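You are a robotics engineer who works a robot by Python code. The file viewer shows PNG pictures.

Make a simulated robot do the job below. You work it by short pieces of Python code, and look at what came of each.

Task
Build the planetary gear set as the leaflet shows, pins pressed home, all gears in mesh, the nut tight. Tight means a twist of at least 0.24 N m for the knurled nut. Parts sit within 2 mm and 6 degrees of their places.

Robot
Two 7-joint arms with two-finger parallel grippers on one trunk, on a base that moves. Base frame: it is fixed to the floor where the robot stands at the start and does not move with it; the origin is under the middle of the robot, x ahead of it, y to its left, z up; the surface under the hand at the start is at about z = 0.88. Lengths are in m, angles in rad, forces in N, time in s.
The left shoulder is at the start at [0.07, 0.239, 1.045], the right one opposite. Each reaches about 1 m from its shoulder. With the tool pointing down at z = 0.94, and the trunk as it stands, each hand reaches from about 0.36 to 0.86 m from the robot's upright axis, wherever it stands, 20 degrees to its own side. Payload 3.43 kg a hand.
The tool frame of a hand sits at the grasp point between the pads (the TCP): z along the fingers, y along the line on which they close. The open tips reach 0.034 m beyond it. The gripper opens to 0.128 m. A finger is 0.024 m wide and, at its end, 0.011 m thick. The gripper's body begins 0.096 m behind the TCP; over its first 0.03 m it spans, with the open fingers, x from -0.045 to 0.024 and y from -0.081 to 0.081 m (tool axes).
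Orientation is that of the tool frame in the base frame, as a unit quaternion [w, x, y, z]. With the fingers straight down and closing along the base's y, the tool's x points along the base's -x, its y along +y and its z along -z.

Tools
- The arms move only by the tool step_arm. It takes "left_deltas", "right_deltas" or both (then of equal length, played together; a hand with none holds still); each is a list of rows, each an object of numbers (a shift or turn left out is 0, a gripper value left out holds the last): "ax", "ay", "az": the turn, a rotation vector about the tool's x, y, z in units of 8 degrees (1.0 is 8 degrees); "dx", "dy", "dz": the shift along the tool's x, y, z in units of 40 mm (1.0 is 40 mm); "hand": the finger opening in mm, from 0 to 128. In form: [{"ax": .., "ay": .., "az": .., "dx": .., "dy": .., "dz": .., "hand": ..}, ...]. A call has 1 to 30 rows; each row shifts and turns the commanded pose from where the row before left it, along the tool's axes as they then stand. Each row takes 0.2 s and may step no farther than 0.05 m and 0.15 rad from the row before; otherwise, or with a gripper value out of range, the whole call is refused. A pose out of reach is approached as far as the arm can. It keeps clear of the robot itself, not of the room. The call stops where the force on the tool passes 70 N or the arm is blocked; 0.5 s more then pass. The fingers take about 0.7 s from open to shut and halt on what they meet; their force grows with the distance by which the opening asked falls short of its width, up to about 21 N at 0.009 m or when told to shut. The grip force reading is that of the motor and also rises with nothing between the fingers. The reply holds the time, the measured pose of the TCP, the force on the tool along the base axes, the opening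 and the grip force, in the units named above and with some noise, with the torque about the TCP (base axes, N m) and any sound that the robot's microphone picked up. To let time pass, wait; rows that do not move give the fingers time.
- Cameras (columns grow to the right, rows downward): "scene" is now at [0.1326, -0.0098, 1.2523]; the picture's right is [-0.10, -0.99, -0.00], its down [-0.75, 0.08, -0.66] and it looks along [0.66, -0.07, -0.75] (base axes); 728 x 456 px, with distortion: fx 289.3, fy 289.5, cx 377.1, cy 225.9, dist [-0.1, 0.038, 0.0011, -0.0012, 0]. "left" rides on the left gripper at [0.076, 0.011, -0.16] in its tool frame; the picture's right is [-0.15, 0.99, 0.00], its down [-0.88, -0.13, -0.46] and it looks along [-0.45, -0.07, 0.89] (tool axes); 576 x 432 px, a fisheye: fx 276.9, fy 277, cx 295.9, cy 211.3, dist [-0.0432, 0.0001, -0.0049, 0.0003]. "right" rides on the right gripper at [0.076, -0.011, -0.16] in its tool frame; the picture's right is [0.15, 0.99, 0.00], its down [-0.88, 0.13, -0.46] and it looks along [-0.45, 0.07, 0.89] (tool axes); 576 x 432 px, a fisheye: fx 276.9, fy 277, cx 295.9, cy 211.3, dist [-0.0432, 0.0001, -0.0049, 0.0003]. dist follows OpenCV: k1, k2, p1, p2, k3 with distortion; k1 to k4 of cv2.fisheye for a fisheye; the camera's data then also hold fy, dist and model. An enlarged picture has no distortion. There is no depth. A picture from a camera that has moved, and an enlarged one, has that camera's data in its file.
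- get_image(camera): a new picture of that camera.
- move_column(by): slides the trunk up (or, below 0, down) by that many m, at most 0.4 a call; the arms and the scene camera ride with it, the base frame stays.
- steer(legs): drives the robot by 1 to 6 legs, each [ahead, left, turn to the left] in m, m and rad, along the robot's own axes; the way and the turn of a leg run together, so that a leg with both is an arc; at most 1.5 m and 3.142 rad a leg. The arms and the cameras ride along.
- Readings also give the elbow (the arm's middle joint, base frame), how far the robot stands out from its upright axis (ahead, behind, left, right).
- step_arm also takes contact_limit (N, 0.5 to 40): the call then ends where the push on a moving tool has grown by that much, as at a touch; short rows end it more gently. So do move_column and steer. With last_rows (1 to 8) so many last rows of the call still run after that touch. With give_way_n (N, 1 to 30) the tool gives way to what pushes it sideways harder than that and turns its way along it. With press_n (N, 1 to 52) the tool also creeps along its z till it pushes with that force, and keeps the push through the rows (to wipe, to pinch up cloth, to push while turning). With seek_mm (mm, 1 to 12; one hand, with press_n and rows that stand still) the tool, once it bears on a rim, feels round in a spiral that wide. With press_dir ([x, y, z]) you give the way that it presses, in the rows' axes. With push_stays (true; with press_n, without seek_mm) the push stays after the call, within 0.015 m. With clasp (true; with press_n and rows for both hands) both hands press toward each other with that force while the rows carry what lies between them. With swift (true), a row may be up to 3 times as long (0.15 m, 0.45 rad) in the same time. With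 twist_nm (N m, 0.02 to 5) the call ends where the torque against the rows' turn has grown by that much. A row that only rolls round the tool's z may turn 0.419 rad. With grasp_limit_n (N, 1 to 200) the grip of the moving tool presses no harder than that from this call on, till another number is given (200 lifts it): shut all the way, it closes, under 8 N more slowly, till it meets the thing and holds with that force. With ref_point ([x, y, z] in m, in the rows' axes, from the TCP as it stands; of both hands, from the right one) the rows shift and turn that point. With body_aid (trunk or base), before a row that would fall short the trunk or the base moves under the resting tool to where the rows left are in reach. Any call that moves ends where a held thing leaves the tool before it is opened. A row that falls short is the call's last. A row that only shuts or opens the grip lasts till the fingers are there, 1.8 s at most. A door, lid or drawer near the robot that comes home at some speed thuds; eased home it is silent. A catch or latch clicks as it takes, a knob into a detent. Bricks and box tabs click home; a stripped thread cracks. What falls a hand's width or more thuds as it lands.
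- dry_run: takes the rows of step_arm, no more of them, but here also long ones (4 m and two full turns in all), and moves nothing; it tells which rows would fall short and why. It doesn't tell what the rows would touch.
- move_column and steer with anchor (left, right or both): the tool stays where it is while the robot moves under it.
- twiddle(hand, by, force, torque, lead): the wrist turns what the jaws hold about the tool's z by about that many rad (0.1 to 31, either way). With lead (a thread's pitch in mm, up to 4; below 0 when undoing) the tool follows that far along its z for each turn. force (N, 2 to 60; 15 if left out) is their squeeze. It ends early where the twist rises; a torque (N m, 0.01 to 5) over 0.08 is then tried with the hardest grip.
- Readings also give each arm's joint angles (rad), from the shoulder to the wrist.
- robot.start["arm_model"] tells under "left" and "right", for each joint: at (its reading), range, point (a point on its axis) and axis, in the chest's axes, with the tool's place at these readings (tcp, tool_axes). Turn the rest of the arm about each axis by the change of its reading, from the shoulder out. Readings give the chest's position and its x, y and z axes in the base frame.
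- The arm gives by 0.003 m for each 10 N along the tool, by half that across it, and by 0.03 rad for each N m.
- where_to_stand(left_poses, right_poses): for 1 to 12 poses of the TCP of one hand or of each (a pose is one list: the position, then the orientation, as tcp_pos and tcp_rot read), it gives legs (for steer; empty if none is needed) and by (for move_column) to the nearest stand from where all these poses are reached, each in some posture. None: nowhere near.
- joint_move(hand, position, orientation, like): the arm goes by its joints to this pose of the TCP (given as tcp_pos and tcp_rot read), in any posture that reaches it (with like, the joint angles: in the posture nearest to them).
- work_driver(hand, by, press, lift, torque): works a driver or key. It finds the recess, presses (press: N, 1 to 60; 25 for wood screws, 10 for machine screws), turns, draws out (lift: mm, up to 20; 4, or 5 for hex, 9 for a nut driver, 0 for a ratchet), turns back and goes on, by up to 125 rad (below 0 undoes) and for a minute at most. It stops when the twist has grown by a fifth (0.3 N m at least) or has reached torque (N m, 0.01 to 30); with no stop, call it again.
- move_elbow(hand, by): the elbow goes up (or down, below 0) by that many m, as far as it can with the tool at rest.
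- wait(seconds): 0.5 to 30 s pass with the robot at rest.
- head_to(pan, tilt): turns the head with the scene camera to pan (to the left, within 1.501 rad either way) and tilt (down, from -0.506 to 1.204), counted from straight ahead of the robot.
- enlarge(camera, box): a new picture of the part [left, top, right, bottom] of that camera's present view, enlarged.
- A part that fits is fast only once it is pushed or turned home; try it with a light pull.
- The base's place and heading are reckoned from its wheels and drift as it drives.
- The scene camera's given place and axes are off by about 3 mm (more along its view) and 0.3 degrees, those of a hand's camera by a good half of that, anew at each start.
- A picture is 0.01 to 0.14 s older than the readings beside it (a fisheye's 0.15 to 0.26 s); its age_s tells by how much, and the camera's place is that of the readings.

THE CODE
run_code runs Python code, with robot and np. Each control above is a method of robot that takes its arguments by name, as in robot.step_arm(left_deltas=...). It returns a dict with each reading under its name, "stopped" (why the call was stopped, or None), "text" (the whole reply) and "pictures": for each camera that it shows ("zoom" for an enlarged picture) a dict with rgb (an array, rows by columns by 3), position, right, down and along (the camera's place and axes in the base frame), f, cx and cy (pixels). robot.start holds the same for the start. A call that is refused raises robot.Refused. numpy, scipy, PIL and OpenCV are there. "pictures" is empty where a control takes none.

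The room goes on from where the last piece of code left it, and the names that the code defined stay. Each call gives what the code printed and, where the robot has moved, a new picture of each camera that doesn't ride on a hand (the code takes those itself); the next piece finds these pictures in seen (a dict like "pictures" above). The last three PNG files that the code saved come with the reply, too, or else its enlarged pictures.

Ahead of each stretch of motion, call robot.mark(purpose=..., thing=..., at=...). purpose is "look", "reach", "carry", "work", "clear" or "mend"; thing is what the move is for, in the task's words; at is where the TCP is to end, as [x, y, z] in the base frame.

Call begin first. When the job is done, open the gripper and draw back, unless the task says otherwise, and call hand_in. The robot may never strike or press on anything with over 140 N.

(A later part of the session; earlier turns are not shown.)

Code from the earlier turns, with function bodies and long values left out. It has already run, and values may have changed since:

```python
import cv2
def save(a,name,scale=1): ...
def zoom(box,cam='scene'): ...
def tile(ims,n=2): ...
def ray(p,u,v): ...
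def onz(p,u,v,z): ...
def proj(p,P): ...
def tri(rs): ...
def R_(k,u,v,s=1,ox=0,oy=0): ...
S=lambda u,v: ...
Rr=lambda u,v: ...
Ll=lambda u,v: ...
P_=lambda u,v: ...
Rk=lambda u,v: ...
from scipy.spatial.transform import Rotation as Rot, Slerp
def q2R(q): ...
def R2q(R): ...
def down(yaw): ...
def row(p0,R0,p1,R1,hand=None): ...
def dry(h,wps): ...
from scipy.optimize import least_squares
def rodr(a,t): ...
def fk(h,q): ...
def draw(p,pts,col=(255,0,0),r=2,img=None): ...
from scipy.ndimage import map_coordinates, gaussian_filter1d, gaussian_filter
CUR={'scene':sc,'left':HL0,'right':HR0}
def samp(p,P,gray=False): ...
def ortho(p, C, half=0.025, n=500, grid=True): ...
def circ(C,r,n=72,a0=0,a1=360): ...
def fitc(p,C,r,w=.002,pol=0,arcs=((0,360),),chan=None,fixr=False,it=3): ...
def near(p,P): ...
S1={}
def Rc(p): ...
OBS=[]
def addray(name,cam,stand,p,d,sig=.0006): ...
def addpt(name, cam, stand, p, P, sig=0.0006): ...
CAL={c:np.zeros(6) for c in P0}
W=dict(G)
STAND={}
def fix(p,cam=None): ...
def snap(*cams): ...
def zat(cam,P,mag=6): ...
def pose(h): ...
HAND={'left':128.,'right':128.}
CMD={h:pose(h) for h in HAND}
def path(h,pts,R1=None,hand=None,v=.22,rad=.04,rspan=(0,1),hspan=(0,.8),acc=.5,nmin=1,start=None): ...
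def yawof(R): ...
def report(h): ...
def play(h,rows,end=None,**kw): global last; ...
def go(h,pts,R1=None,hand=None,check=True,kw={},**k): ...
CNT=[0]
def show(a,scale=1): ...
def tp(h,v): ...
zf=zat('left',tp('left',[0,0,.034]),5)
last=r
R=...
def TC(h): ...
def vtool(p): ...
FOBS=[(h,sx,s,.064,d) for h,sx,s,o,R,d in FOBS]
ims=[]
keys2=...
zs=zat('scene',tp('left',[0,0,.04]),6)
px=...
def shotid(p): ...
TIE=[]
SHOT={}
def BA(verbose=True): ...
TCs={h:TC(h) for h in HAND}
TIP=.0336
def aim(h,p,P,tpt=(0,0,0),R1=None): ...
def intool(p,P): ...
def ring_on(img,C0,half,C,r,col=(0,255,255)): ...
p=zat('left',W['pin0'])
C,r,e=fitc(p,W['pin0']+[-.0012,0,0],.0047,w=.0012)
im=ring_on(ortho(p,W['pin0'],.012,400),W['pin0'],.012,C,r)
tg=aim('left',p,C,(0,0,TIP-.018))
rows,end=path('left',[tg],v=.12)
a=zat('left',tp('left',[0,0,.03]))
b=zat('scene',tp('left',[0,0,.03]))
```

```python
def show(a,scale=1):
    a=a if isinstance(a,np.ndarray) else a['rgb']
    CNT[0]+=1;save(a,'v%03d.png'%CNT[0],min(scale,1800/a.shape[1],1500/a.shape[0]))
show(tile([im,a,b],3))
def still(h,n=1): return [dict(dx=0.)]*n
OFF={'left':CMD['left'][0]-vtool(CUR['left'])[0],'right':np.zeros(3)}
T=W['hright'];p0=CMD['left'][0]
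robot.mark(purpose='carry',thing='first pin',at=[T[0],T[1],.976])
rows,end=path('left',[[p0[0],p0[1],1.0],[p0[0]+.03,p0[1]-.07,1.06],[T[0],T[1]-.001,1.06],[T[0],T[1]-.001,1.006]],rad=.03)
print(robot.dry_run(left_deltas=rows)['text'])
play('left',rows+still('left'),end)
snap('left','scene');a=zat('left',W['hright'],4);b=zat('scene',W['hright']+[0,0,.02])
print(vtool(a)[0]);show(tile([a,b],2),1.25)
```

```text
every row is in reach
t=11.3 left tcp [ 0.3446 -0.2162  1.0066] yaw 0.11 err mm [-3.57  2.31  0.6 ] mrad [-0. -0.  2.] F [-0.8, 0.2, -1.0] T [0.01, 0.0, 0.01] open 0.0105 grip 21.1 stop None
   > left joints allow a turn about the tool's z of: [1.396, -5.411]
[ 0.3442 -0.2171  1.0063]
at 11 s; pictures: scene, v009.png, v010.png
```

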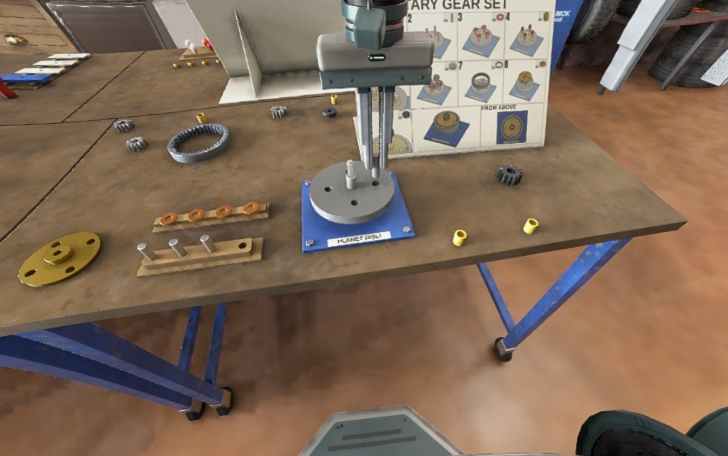

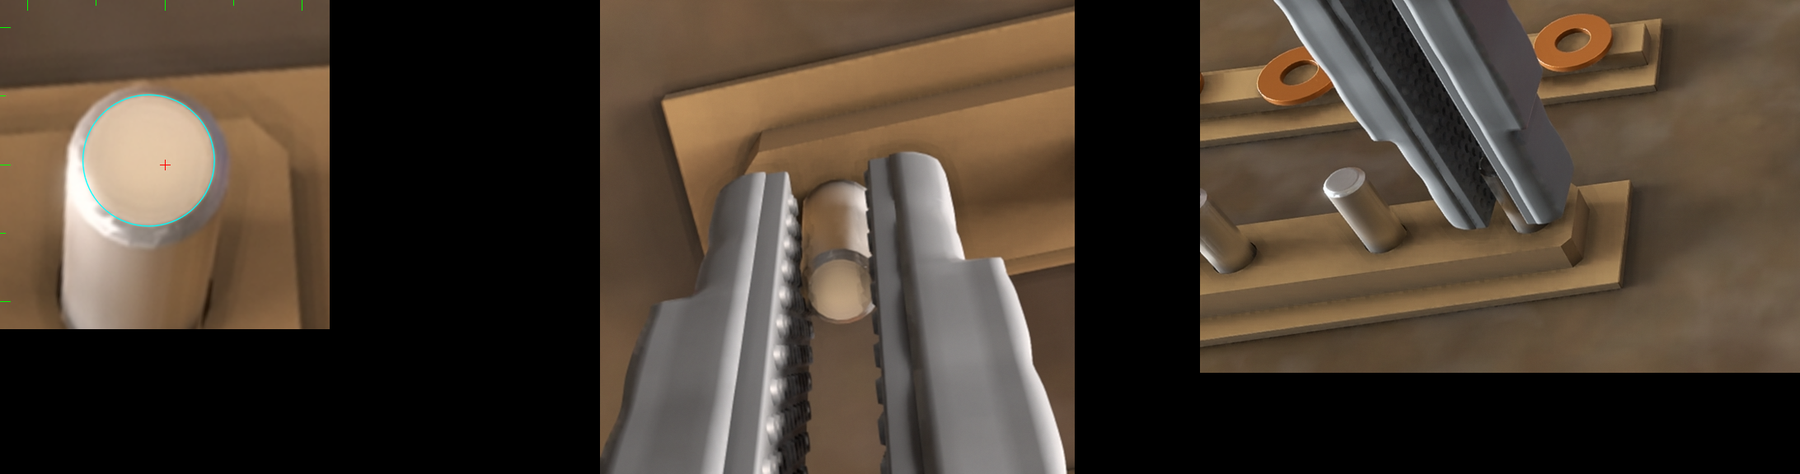

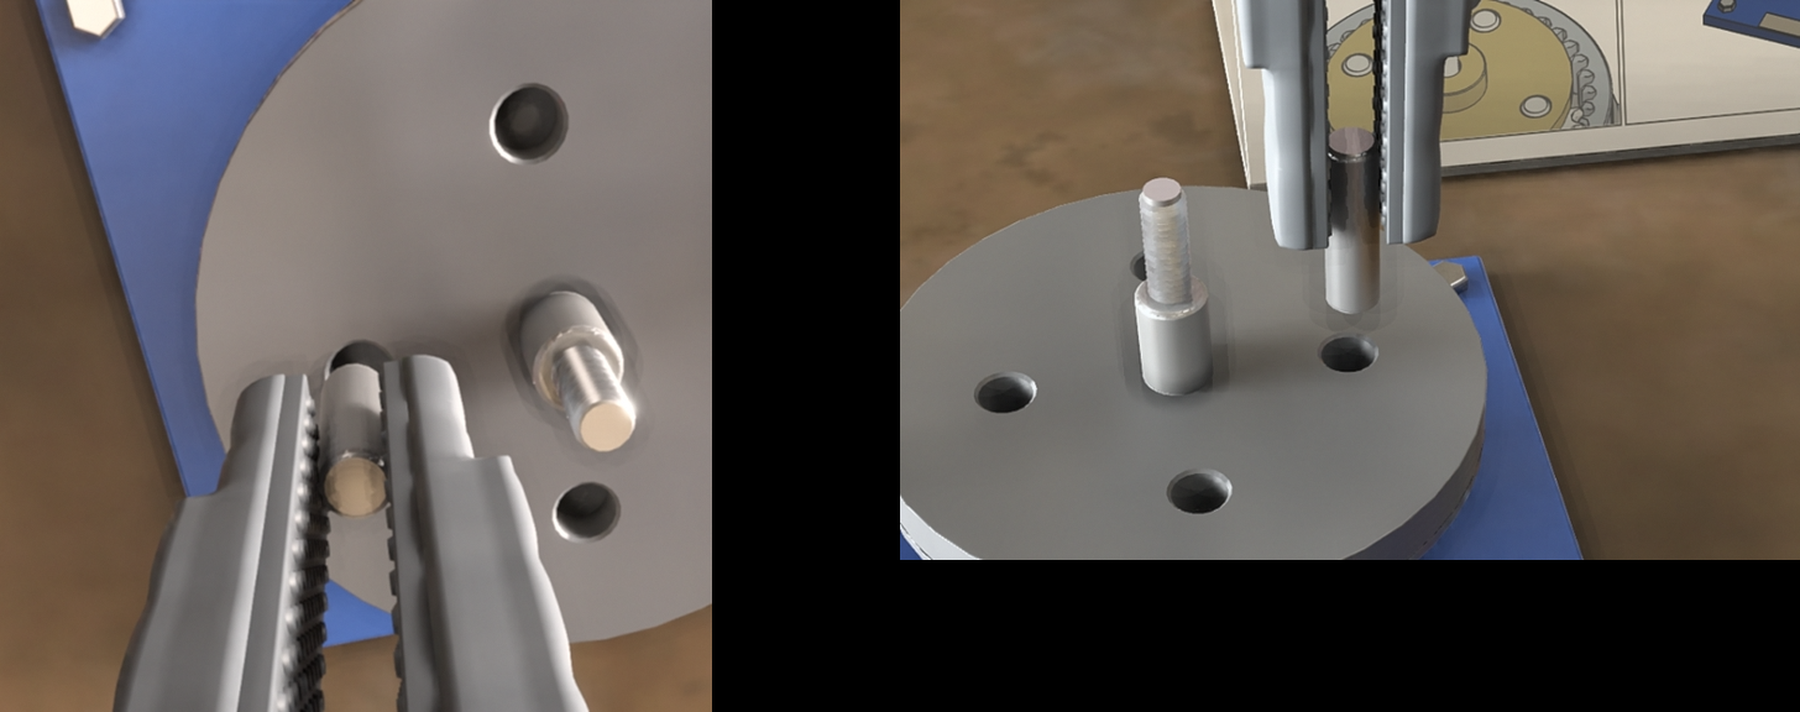

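```python
HOLES=['hnear','hright','hfar','hleft']
def cyl(C,r,z0,z1,n=36):
    return np.vstack([circ([C[0],C[1],z],r,n) for z in (z0,z1)])
ims=[];Hm={}
for k in HOLES:
    p=zat('left',W[k]);S1[k,'left',4]=p
    if k!='hright':
        C,r,e=fitc(p,W[k],.0066,w=.004,pol=1);C,r,e=fitc(p,C,.0069,w=.0006,pol=0);Hm[k]=C;print(k,C,r,e,C-W[k])
    else: C=Hm['hnear']+Hm['hfar']-Hm['hleft'];Hm[k]=C;r=.0069
    ims.append(ring_on(ortho(p,W[k],.012,400),W[k],.012,C,r))
T,R=vtool(p);Ptop=T+R.apply([0,0,.0165]);p=zat('left',Ptop)
C,r,e=fitc(p,Ptop,.0048,w=.001);print('pin top',C,r,e,intool(p,C));ims.append(ring_on(ortho(p,Ptop,.012,400),Ptop,.012,C,r))
p=zat('left',W['post']);Cp,r,e=fitc(p,W['post'],.004,w=.003);print('post',Cp,r,e,Cp-W['post']);ims.append(ring_on(ortho(p,W['post'],.012,400),W['post'],.012,Cp,r))
print('diag',np.linalg.norm(Hm['hnear']-Hm['hfar']),np.linalg.norm(W['hnear']-W['hfar']),np.linalg.norm(W['hleft']-W['hright']),(Hm['hnear']+Hm['hfar'])/2)
show(tile(ims,3))
b=zat('scene',W['hright']+[0,0,.025]);sh=W['hright']-Hm['hright']
bb=draw(b,circ(W['hright'],.0069,24),(0,255,0),.8)
for z in (.9890,.950,.945): bb=draw(b,circ([C[0]+sh[0],C[1]+sh[1],z],.0048 if z>.98 else .006,24),(255,0,0),.8,bb)
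show(bb[50:400,220:520],4)
```

```text
hnear [ 0.3063 -0.1798  0.9314] 0.006538876111101506 9.860898422458988e-05 [-0.0002  0.0013  0.    ]
Traceback (most recent call last):
  File "code21", line 10, in <module>
    else: C=Hm['hnear']+Hm['hfar']-Hm['hleft'];Hm[k]=C;r=.0069
                        ~~^^^^^^^^
KeyError: 'hfar'
at 11 s; pictures: 174_zoom.png, 175_zoom.png
```

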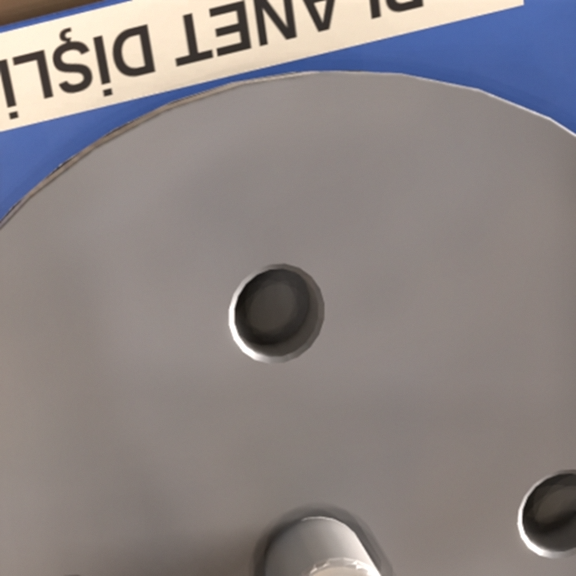

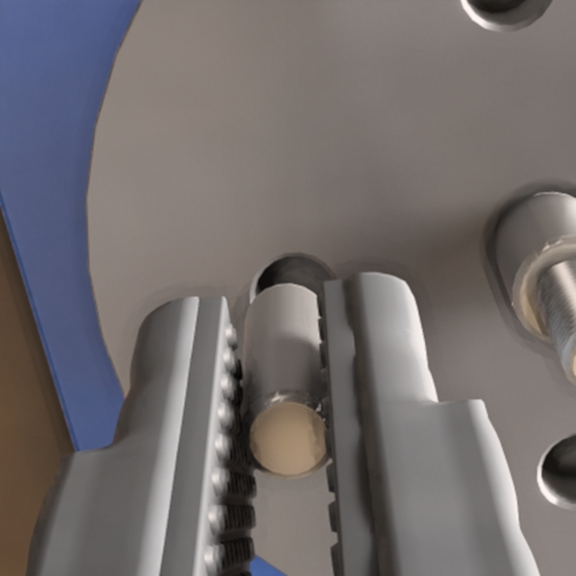

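```python
def findc(p,C,r,search=.004,arcs=((0,360),),cap=None,dr=.0004,pol=0,chan=None):
    """Hough search for a level circle, then a fine fit"""
    C=np.array(C,float);half=r+search+.002;st=.0001;n=int(2*half/st)+1;s=np.linspace(-half,half,n);st=s[1]-s[0]
    X,Y=np.meshgrid(s,s,indexing='ij');im=samp(p,np.stack([C[0]+X,C[1]+Y,C[2]+0*X],-1))
    if chan is not None: im=(im@np.array(chan,float))[...,None]
    gx=gaussian_filter(im,(1.5,1.5,0),order=(1,0,0));gy=gaussian_filter(im,(1.5,1.5,0),order=(0,1,0))
    t=np.radians(np.concatenate([np.arange(a,b,4.) for a,b in arcs]));ct,sn=np.cos(t),np.sin(t)
    cap=cap or 4.
    def score(cx,cy,rr):
        I=((cx[:,None]+rr[:,None]*ct+half)/st).ravel();J=((cy[:,None]+rr[:,None]*sn+half)/st).ravel()
        g=np.stack([map_coordinates(gx[...,c],[I,J],order=1).reshape(len(cx),-1)*ct+map_coordinates(gy[...,c],[I,J],order=1).reshape(len(cx),-1)*sn for c in range(im.shape[2])],-1)
        g=np.clip(g.mean(-1)*pol,0,None) if pol else np.sqrt((g**2).mean(-1))
        return (g/(g+cap)).mean(1)
    c=np.arange(-search,search+1e-9,.0002);A,B,Rr_=np.meshgrid(c,c,[r] if dr==0 else [r-dr/2,r,r+dr/2]);A,B,Rr_=A.ravel(),B.ravel(),Rr_.ravel()
    i=score(A,B,Rr_).argmax();a,b,rr=A[i],B[i],Rr_[i]
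    c=np.arange(-.00028,.00029,.00004);A,B,Rr_=np.meshgrid(a+c,b+c,[r] if dr==0 else np.linspace(r-dr,r+dr,13));A,B,Rr_=A.ravel(),B.ravel(),Rr_.ravel()
    sc_=score(A,B,Rr_);i=sc_.argmax()
    return C+[A[i],B[i],0],float(Rr_[i]),float(sc_[i])
ims=[];Hm={}
for k in ['hnear','hfar','hleft','hright']:
    p=zat('left',W[k]);S1[k,'left',4]=p
    if k!='hright':
        C,r,e=findc(p,W[k],.0069,dr=.0002,cap=2);Hm[k]=C;print(k,C,r,e,C-W[k])
    else: C=Hm['hnear']+Hm['hfar']-Hm['hleft'];Hm[k]=C;r=.0069
    ims.append(ring_on(ortho(p,W[k],.012,400),W[k],.012,C,r))
T,R=vtool(p);Ptop=T+R.apply([0,0,.0165]);p=zat('left',Ptop)
C,r,e=findc(p,Ptop,.0048,.002);print('pin top',C,r,e,intool(p,C));ims.append(ring_on(ortho(p,Ptop,.012,400),Ptop,.012,C,r))
p=zat('left',W['post']);Cp,r,e=findc(p,W['post'],.004);print('post',Cp,r,e,Cp-W['post']);ims.append(ring_on(ortho(p,W['post'],.012,400),W['post'],.012,Cp,r))
print('diag',np.linalg.norm(Hm['hnear']-Hm['hfar']),np.linalg.norm(W['hnear']-W['hfar']),np.linalg.norm(W['hleft']-W['hright']),(Hm['hnear']+Hm['hfar'])/2)
show(tile(ims,3))
b=zat('scene',W['hright']+[0,0,.025]);sh=W['hright']-Hm['hright']
bb=draw(b,circ(W['hright'],.0069,24),(0,255,0),.8)
for z in (.9898,.950,.945): bb=draw(b,circ([C[0]+sh[0],C[1]+sh[1],z],.0048 if z>.98 else .006,24),(255,0,0),.8,bb)
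show(bb[50:400,220:520],4)
```

```text
hnear [ 0.3064 -0.1802  0.9314] 0.006966666666666666 0.7816413223782961 [-0.0001  0.0008  0.    ]
hfar [ 0.384  -0.1746  0.9314] 0.006833333333333334 0.7658318367375659 [-0.0003  0.001   0.    ]
hleft [ 0.3423 -0.1389  0.9314] 0.006966666666666666 0.7708087428944081 [-0.0003  0.0005  0.    ]
pin top [ 0.3456 -0.2172  0.9898] 0.0047333333333333324 0.6148326248722987 [-0.0014 -0.0001  0.0165]
post [ 0.345  -0.1776  0.9814] 0.003933333333333334 0.7026176474429422 [-0.0002  0.0008  0.    ]
diag 0.07782491256547336 0.07801304993709385 0.0783325083683816 [ 0.3452 -0.1774  0.9314]
at 11 s; pictures: v011.png, v012.png
```

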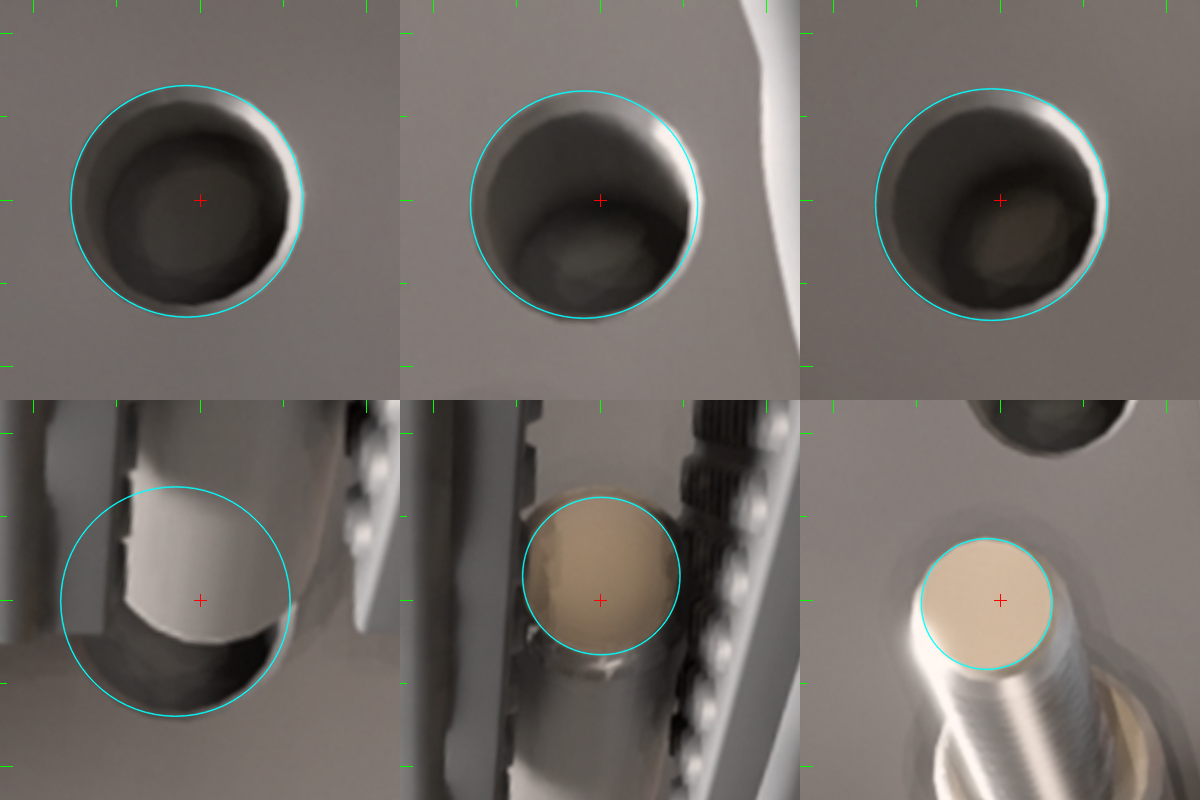

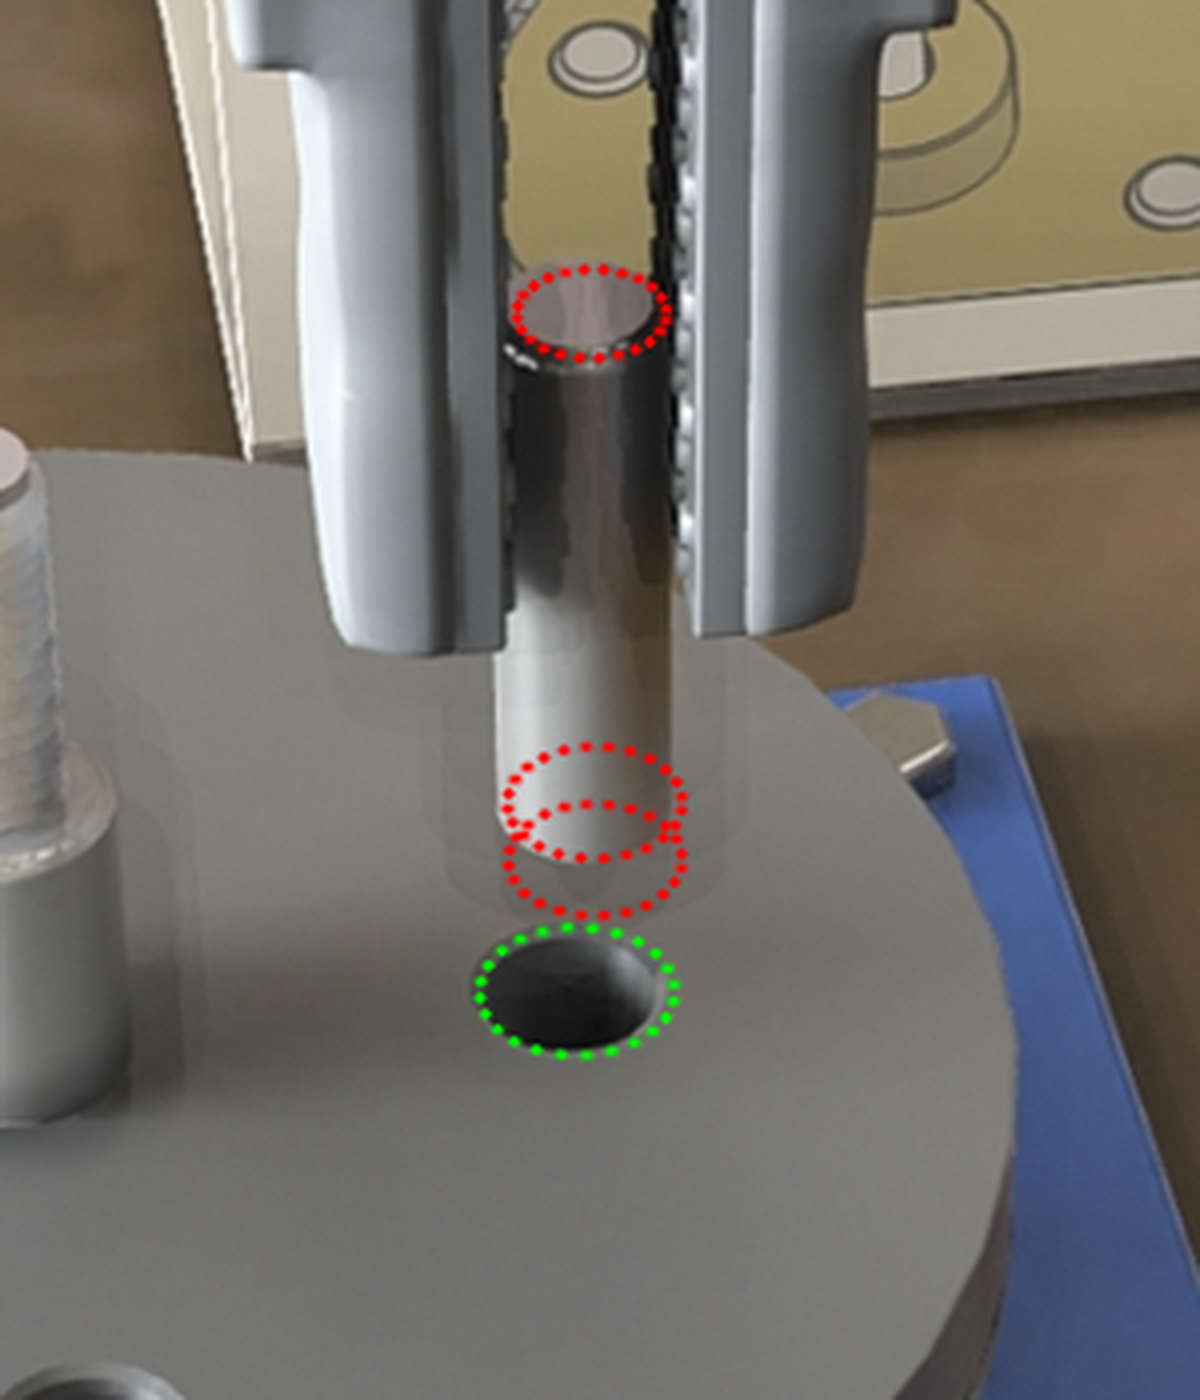

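```python
c0=CMD['left'][0].copy();d=np.array([.0024,.0008,0])
robot.mark(purpose='work',thing='first pin',at=list(c0+d+[0,0,-.03]))
r1,e1=path('left',[c0+d+[0,0,-.010]],v=.05)
r2,e2=path('left',[c0+d+[0,0,-.034]],v=.012,acc=5,start=e1)
play('left',r1+r2,e2,contact_limit=8)
snap('left','scene');a=zat('left',W['hright'],4);b=zat('scene',W['hright']+[0,0,.02])
print(vtool(a)[0]);show(tile([a,b],2),1.25)
```

```text
t=14.0 left tcp [ 0.3485 -0.2164  0.9815] yaw -0.00 err mm [-2.07  1.31  9.5 ] mrad [-0.  6. -0.] F [-2.0, -0.3, -1.2] T [-0.03, 0.12, 0.01] open 0.0105 grip 20.8 stop stopped in row 11 (left hand): the force on the tool changed by as much as was asked; the commanded pose now lies on the row's line, as far along as the tool got
   > left joints allow a turn about the tool's z of: [1.396, -5.411]
   > stopped in row 11 (left hand): the force on the tool changed by as much as was asked; the commanded pose now lies on the row's line, as far along as the tool got
[ 0.3467 -0.2159  0.9841]
at 14 s; pictures: scene, v013.png
```

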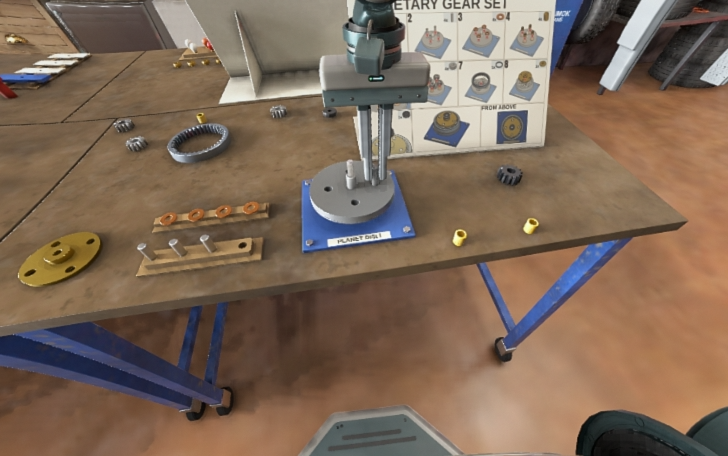

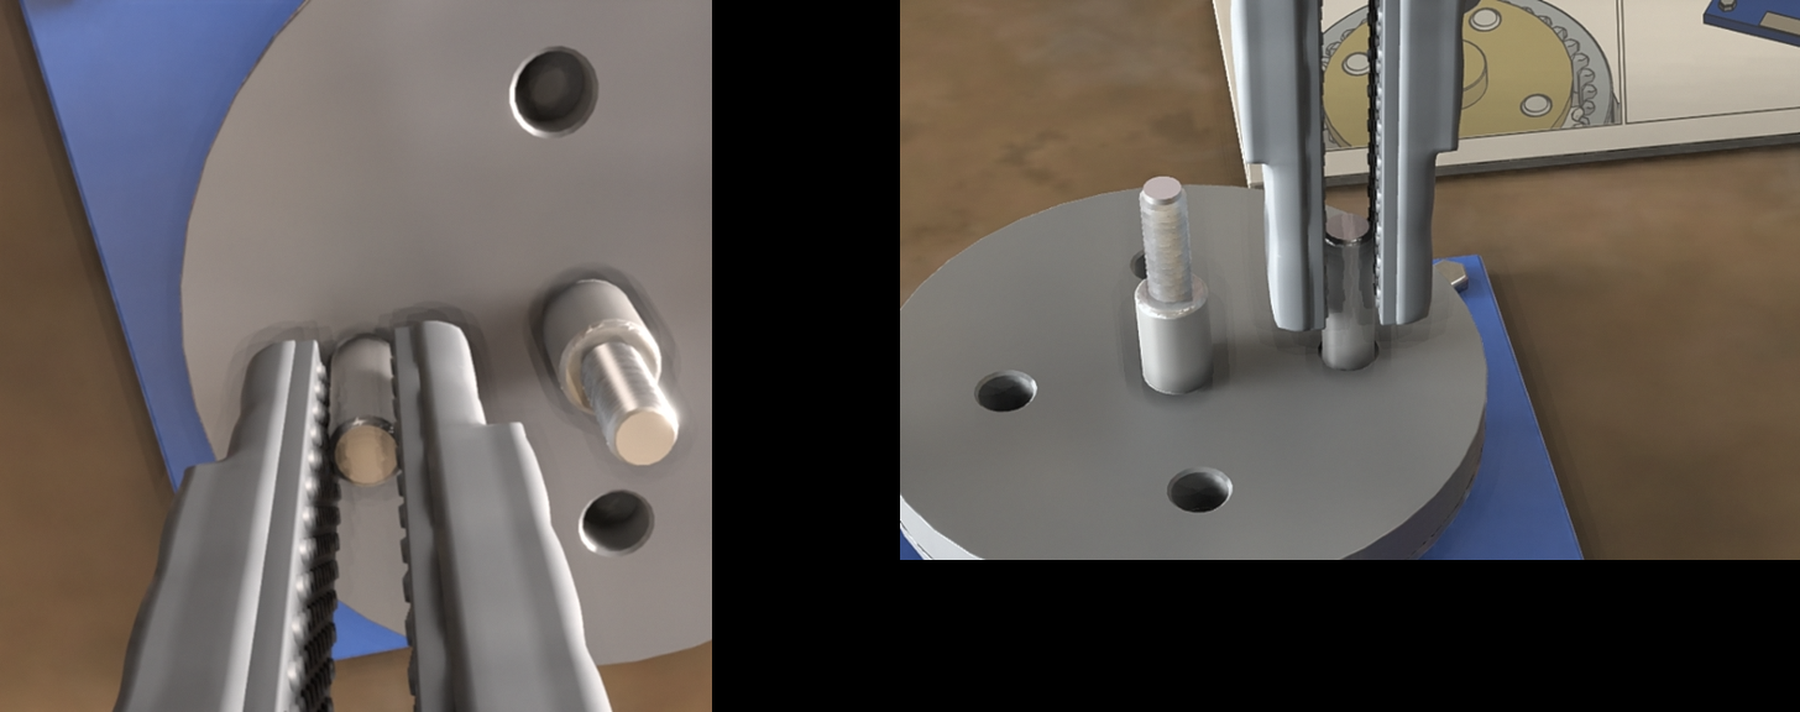

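```python
CMD['left']=(np.array([*(c0+d)[:2],.983]),down(0))
def play(h,rows,end=None,**kw):
    global last
    z0=CMD[h][0][2]-pose(h)[0][2]
    for i in range(0,len(rows),30):
        last=robot.step_arm(**{h+'_deltas':rows[i:i+30]},**kw)
        if last['stopped']: break
    for r in rows:
        if 'hand' in r: HAND[h]=r['hand']
    if end is not None: CMD[h]=(np.array(end[0]),end[1])
    report(h)
    if last['stopped'] or 'press_n' in kw: CMD[h]=(np.array([*CMD[h][0][:2],pose(h)[0][2]]),CMD[h][1])
    return last
def report(h):
    p,R=pose(h);e=(R*CMD[h][1].inv()).as_rotvec()
    print(f"t={last['time_s']} {h} tcp",p,'yaw %.2f'%yawof(R),'err mm',np.round((p-CMD[h][0])*1000,2),'mrad',np.round(e*1000,1),'F',last[h+'_wrist_force'],'T',last[h+'_torque'],'open',last[h+'_opening'],'grip',last[h+'_grip_force'])
    known=('time_s','left_','right_','trunk','robot x','stands','chest','head pan','left joints','right joints')
    for l in last['text'].split('\n'):
        if not l.startswith(known): print('   >',l)
play('left',still('left',6),press_n=25)
def pinheight(k,z=.96):
    """top of a pin standing on the axis of hole k, from the scene camera, against the post's top"""
    b=zat('scene',W[k]+[0,0,.02]);P=np.array([*W[k][:2],z]);C,r,e=findc(b,P,.0048,.008,dr=0)
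    o=b['position'];zz=o[2]+(z-o[2])*(W[k][0]-o[0])/(C[0]-o[0])
    return b,zz,C,e
snap('left','scene');a=zat('left',W['hright'],4);b,zz,C,e=pinheight('hright');print('pin top z',zz,C,e)
print(vtool(a)[0]);show(tile([a,draw(b,circ(C,.0048,16),r=.7)],2),1.25)
```

```text
t=15.6 left tcp [ 0.3483 -0.2162  0.9729] yaw -0.11 err mm [ -2.27   1.51 -10.1 ] mrad [-2. -4. -2.] F [-2.5, 0.9, 15.0] T [0.06, 0.04, -0.07] open 0.0107 grip 20.8
   > heard: snap
pin top z 0.9626347946197542 [ 0.3516 -0.2172  0.96  ] 0.4902243777144864
[ 0.3491 -0.2157  0.9718]
at 16 s; pictures: scene, v014.png
```

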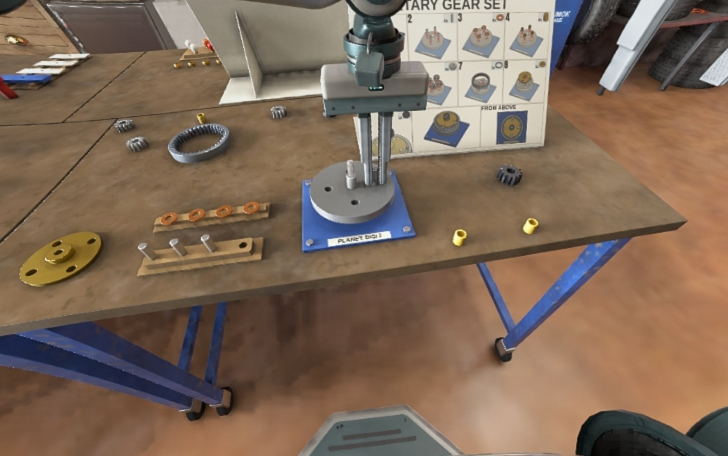

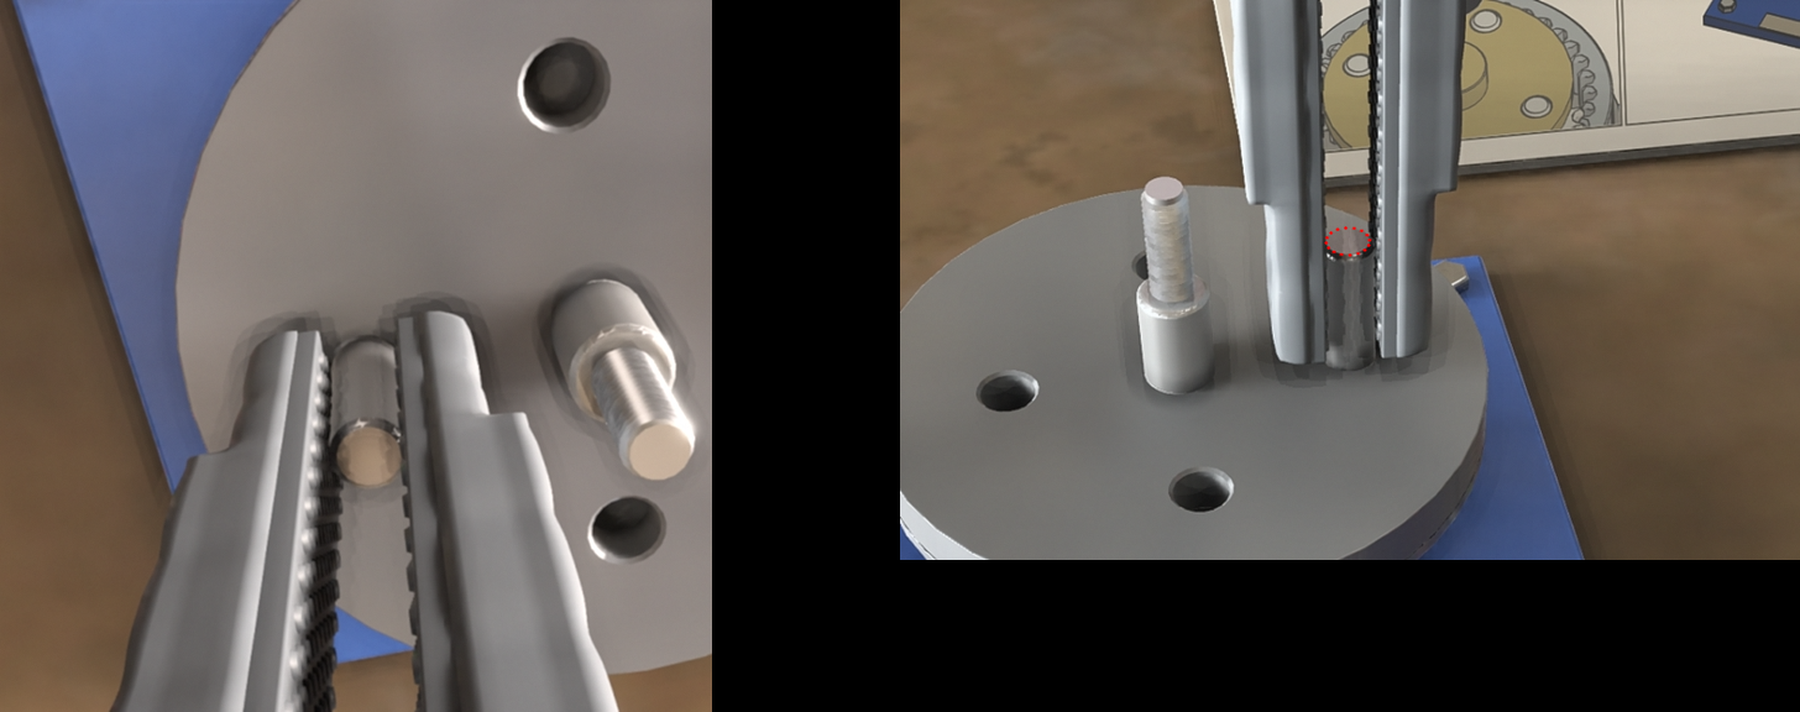

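```python
def up(mm,n=1): return [dict(dz=-mm/40/n)]*n
play('left',up(1.5,2)+still('left',2))
snap('left');print(vtool(CUR['left'])[0])
```

```text
t=16.4 left tcp [ 0.3484 -0.2162  0.9728] yaw -0.11 err mm [-2.17  1.51 -0.1 ] mrad [-2. -2. -2.] F [-0.7, 1.0, 11.5] T [0.05, 0.01, -0.02] open 0.0106 grip 21.0
[ 0.3491 -0.2157  0.9717]
at 16 s; pictures: scene
```

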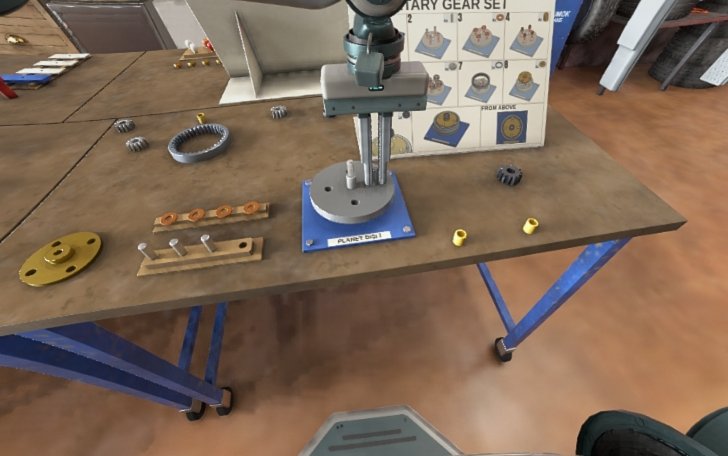

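```python
play('left',up(5.3,3)+still('left',2))
snap('left','scene');print(vtool(CUR['left'])[0]);b,zz,C,e=pinheight('hright');print('pin top z',zz,C,e)
```

```text
t=17.5 left tcp [ 0.3485 -0.2162  0.9729] yaw -0.11 err mm [-2.07  1.51  0.  ] mrad [ 0.  0. -2.] F [-0.9, -0.2, -0.2] T [0.01, -0.02, -0.01] open 0.0106 grip 21.7
[ 0.3495 -0.216   0.9712]
pin top z 0.9629803009654317 [ 0.352  -0.2172  0.96  ] 0.5110669040803051
at 18 s; pictures: scene, 201_zoom.png
```

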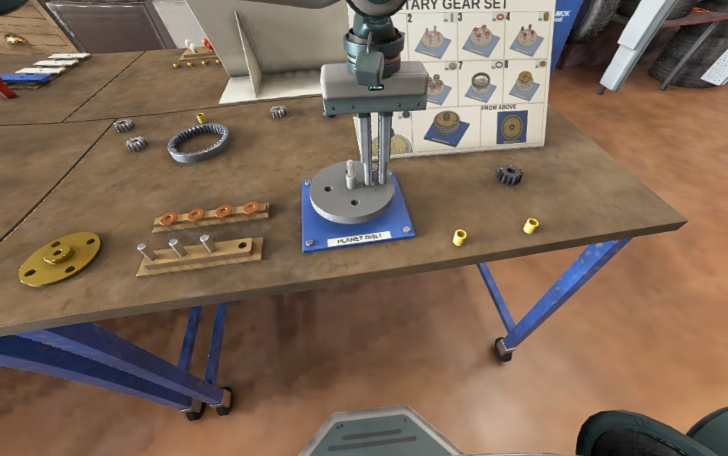

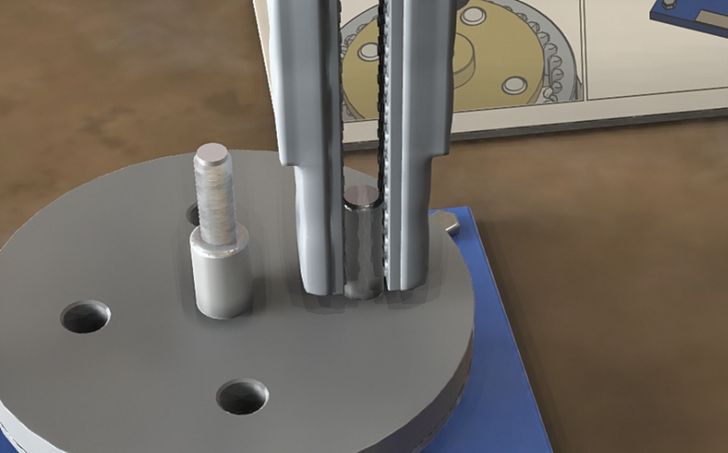

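```python
play('left',up(2.5,2)+still('left',2))
snap('left','scene');print(vtool(CUR['left'])[0]);b,zz,C,e=pinheight('hright');print('pin top z',zz,C,e)
```

```text
t=18.4 left tcp [ 0.3485 -0.2162  0.973 ] yaw -0.00 err mm [-2.07  1.51  0.1 ] mrad [-2.  2.  0.] F [-1.0, -0.2, -7.0] T [0.0, 0.02, -0.02] open 0.0106 grip 21.2
[ 0.3496 -0.2159  0.9712]
pin top z 0.9631073071265619 [ 0.3522 -0.2172  0.96  ] 0.5083677105381501
at 18 s; pictures: scene, 206_zoom.png
```

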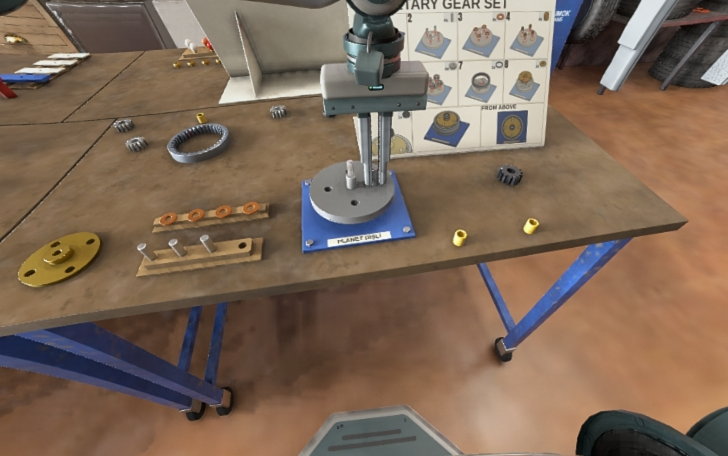

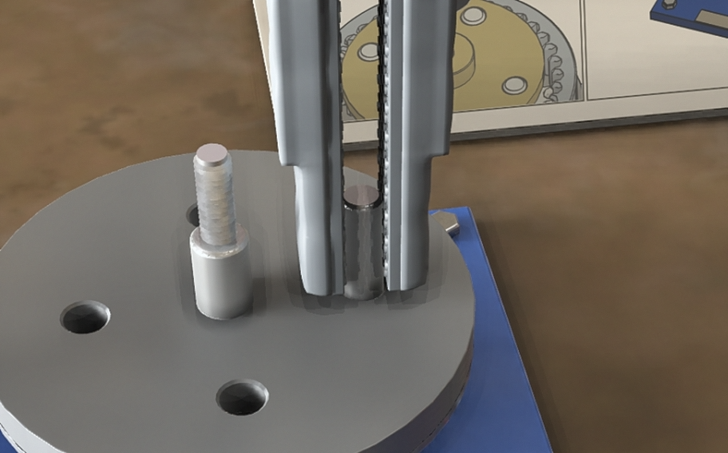

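```python
CMD['left']=(np.array([*CMD['left'][0][:2],.9755]),down(0))
def leave(h,op,n=2):
    rows=[dict(hand=float(op))];HAND[h]=float(op);return rows
def pick_pin(k,name,zt=1.035):
    h='left';P=W[k];p0=CMD[h][0];T=P+OFF[h]
    robot.mark(purpose='clear',thing='pin',at=[p0[0],p0[1],zt])
    play(h,leave(h,22))
    robot.mark(purpose='reach',thing=name,at=[P[0],P[1],P[2]+.017])
    rows,end=path(h,[[p0[0],p0[1],zt],[T[0],T[1],zt],[T[0],T[1],.98]],0,hand=30,rad=.03,hspan=(.3,.8))
    t=robot.dry_run(left_deltas=rows)['text'];assert 'every row' in t,t
    play(h,rows+still(h),end)
    snap(h);p=zat(h,P);C,r,e=findc(p,P,.0048,.004);print('pin',C,r,e,intool(p,C))
    im=ring_on(ortho(p,P,.012,400),P,.012,C,r)
    assert e>.55,e
    tg=aim(h,p,C,(0,0,TIP-.017))
    rows,end=path(h,[tg],v=.12);play(h,rows+[dict(hand=0)],end)
    snap(h);OFF[h]=CMD[h][0]-vtool(CUR[h])[0];print('OFF',OFF[h]);return im
FIX={'c':np.array([.3453,-.1783,.9313]),'a':np.radians(4.1),'R':.039}
def holepos(k,c=None,a=None):
    c=FIX['c'] if c is None else c;a=FIX['a'] if a is None else a
    t=a+{'hfar':0,'hleft':np.pi/2,'hnear':np.pi,'hright':-np.pi/2}[k];return c+FIX['R']*np.array([np.cos(t),np.sin(t),0])
OFFC={'left':np.array([.004,-.0007,0])}
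def carry_pin(k,name):
    h='left';T=holepos(k)+OFFC[h];p0=CMD[h][0];zt=1.04
    robot.mark(purpose='carry',thing=name,at=[W[k][0],W[k][1],.978])
    pts=[[p0[0],p0[1],zt-.02]]+([[T[0],-.09,zt]] if k=='hfar' else [])+[[T[0],T[1],zt],[T[0],T[1],1.006]]
    rows,end=path(h,pts,0,rad=.03)
    t=robot.dry_run(left_deltas=rows)['text'];assert 'every row' in t,t
    play(h,rows+still(h),end)
    return see_pin(k)
def see_pin(k):
    h='left';snap(h,'scene');ims=[]
    p=zat(h,W[k]);v=W[k]-p['position'];a0=np.degrees(np.arctan2(-v[1],-v[0]))
    H,r,e=findc(p,W[k],.007,.003,arcs=((a0-65,a0+65),),dr=0,cap=2);print('hole',H,e,H-holepos(k));ims.append(ring_on(ortho(p,W[k],.012,400),W[k],.012,H,r))
    T,R=vtool(p);Pt=T+R.apply([0,0,TIP-.017]);q=zat(h,Pt)
    C,r,e=findc(q,Pt,.0048,.003);print('pin top',C,r,e,intool(q,C));ims.append(ring_on(ortho(q,Pt,.012,400),Pt,.012,C,r))
    q=zat(h,W['post']);Cp,r,e=findc(q,W['post'],.004);print('post',Cp,r,e,Cp-W['post']);ims.append(ring_on(ortho(q,W['post'],.012,400),W['post'],.012,Cp,r))
    print('delta direct',(H-C)[:2]*1000,'by post',(holepos(k)+Cp-W['post']-C)[:2]*1000)
    return H,C,Cp,ims
im=pick_pin('pin1','second pin')
H,C,Cp,ims=carry_pin('hfar','second pin')
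show(tile([im]+ims,4));show(tile([zat('left',W['hfar'],4),zat('scene',W['hfar']+[0,0,.02])],2),1.25)
```

```text
t=19.9 left tcp [ 0.3488 -0.216   0.9732] yaw -0.00 err mm [-1.77  1.71 -2.3 ] mrad [0. 2. 0.] F [0.0, 0.0, 0.4] T [-0.02, -0.01, -0.02] open 0.0217 grip 0.0
t=22.6 left tcp [0.2638 0.0419 0.9777] yaw -0.11 err mm [-1.59  1.17 -2.3 ] mrad [ 2.  4. -2.] F [0.2, -1.0, -0.3] T [0.01, 0.02, 0.02] open 0.0298 grip 0.0
pin [0.264  0.0445 0.9256] 0.0047333333333333324 0.6615926915070429 [0.0005 0.0022 0.0508]
t=24.0 left tcp [0.2634 0.0445 0.9443] yaw -0.11 err mm [-1.33  1.52 -1.46] mrad [ 0. -2. -2.] F [0.1, -1.3, -0.3] T [-0.04, -0.01, -0.01] open 0.0108 grip 21.1
OFF [ 0.0013 -0.0031  0.0013]
t=26.8 left tcp [ 0.3862 -0.176   1.0063] yaw -0.11 err mm [-2.    0.21  0.3 ] mrad [ 0.  2. -2.] F [0.4, -0.5, -1.8] T [0.01, 0.02, 0.03] open 0.0108 grip 20.7
hole [ 0.386  -0.1744  0.9314] 0.8064091426484893 [0.0018 0.0011 0.0001]
pin top [ 0.3873 -0.1753  0.989 ] 0.004666666666666666 0.6186023432488429 [-0.0001  0.0001  0.0166]
post [ 0.3465 -0.1776  0.9814] 0.003933333333333334 0.651345690616292 [0.0013 0.0008 0.    ]
delta direct [-1.3516  0.8259] by post [-1.8494  0.5519]
at 27 s; pictures: scene, v015.png, v016.png
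```

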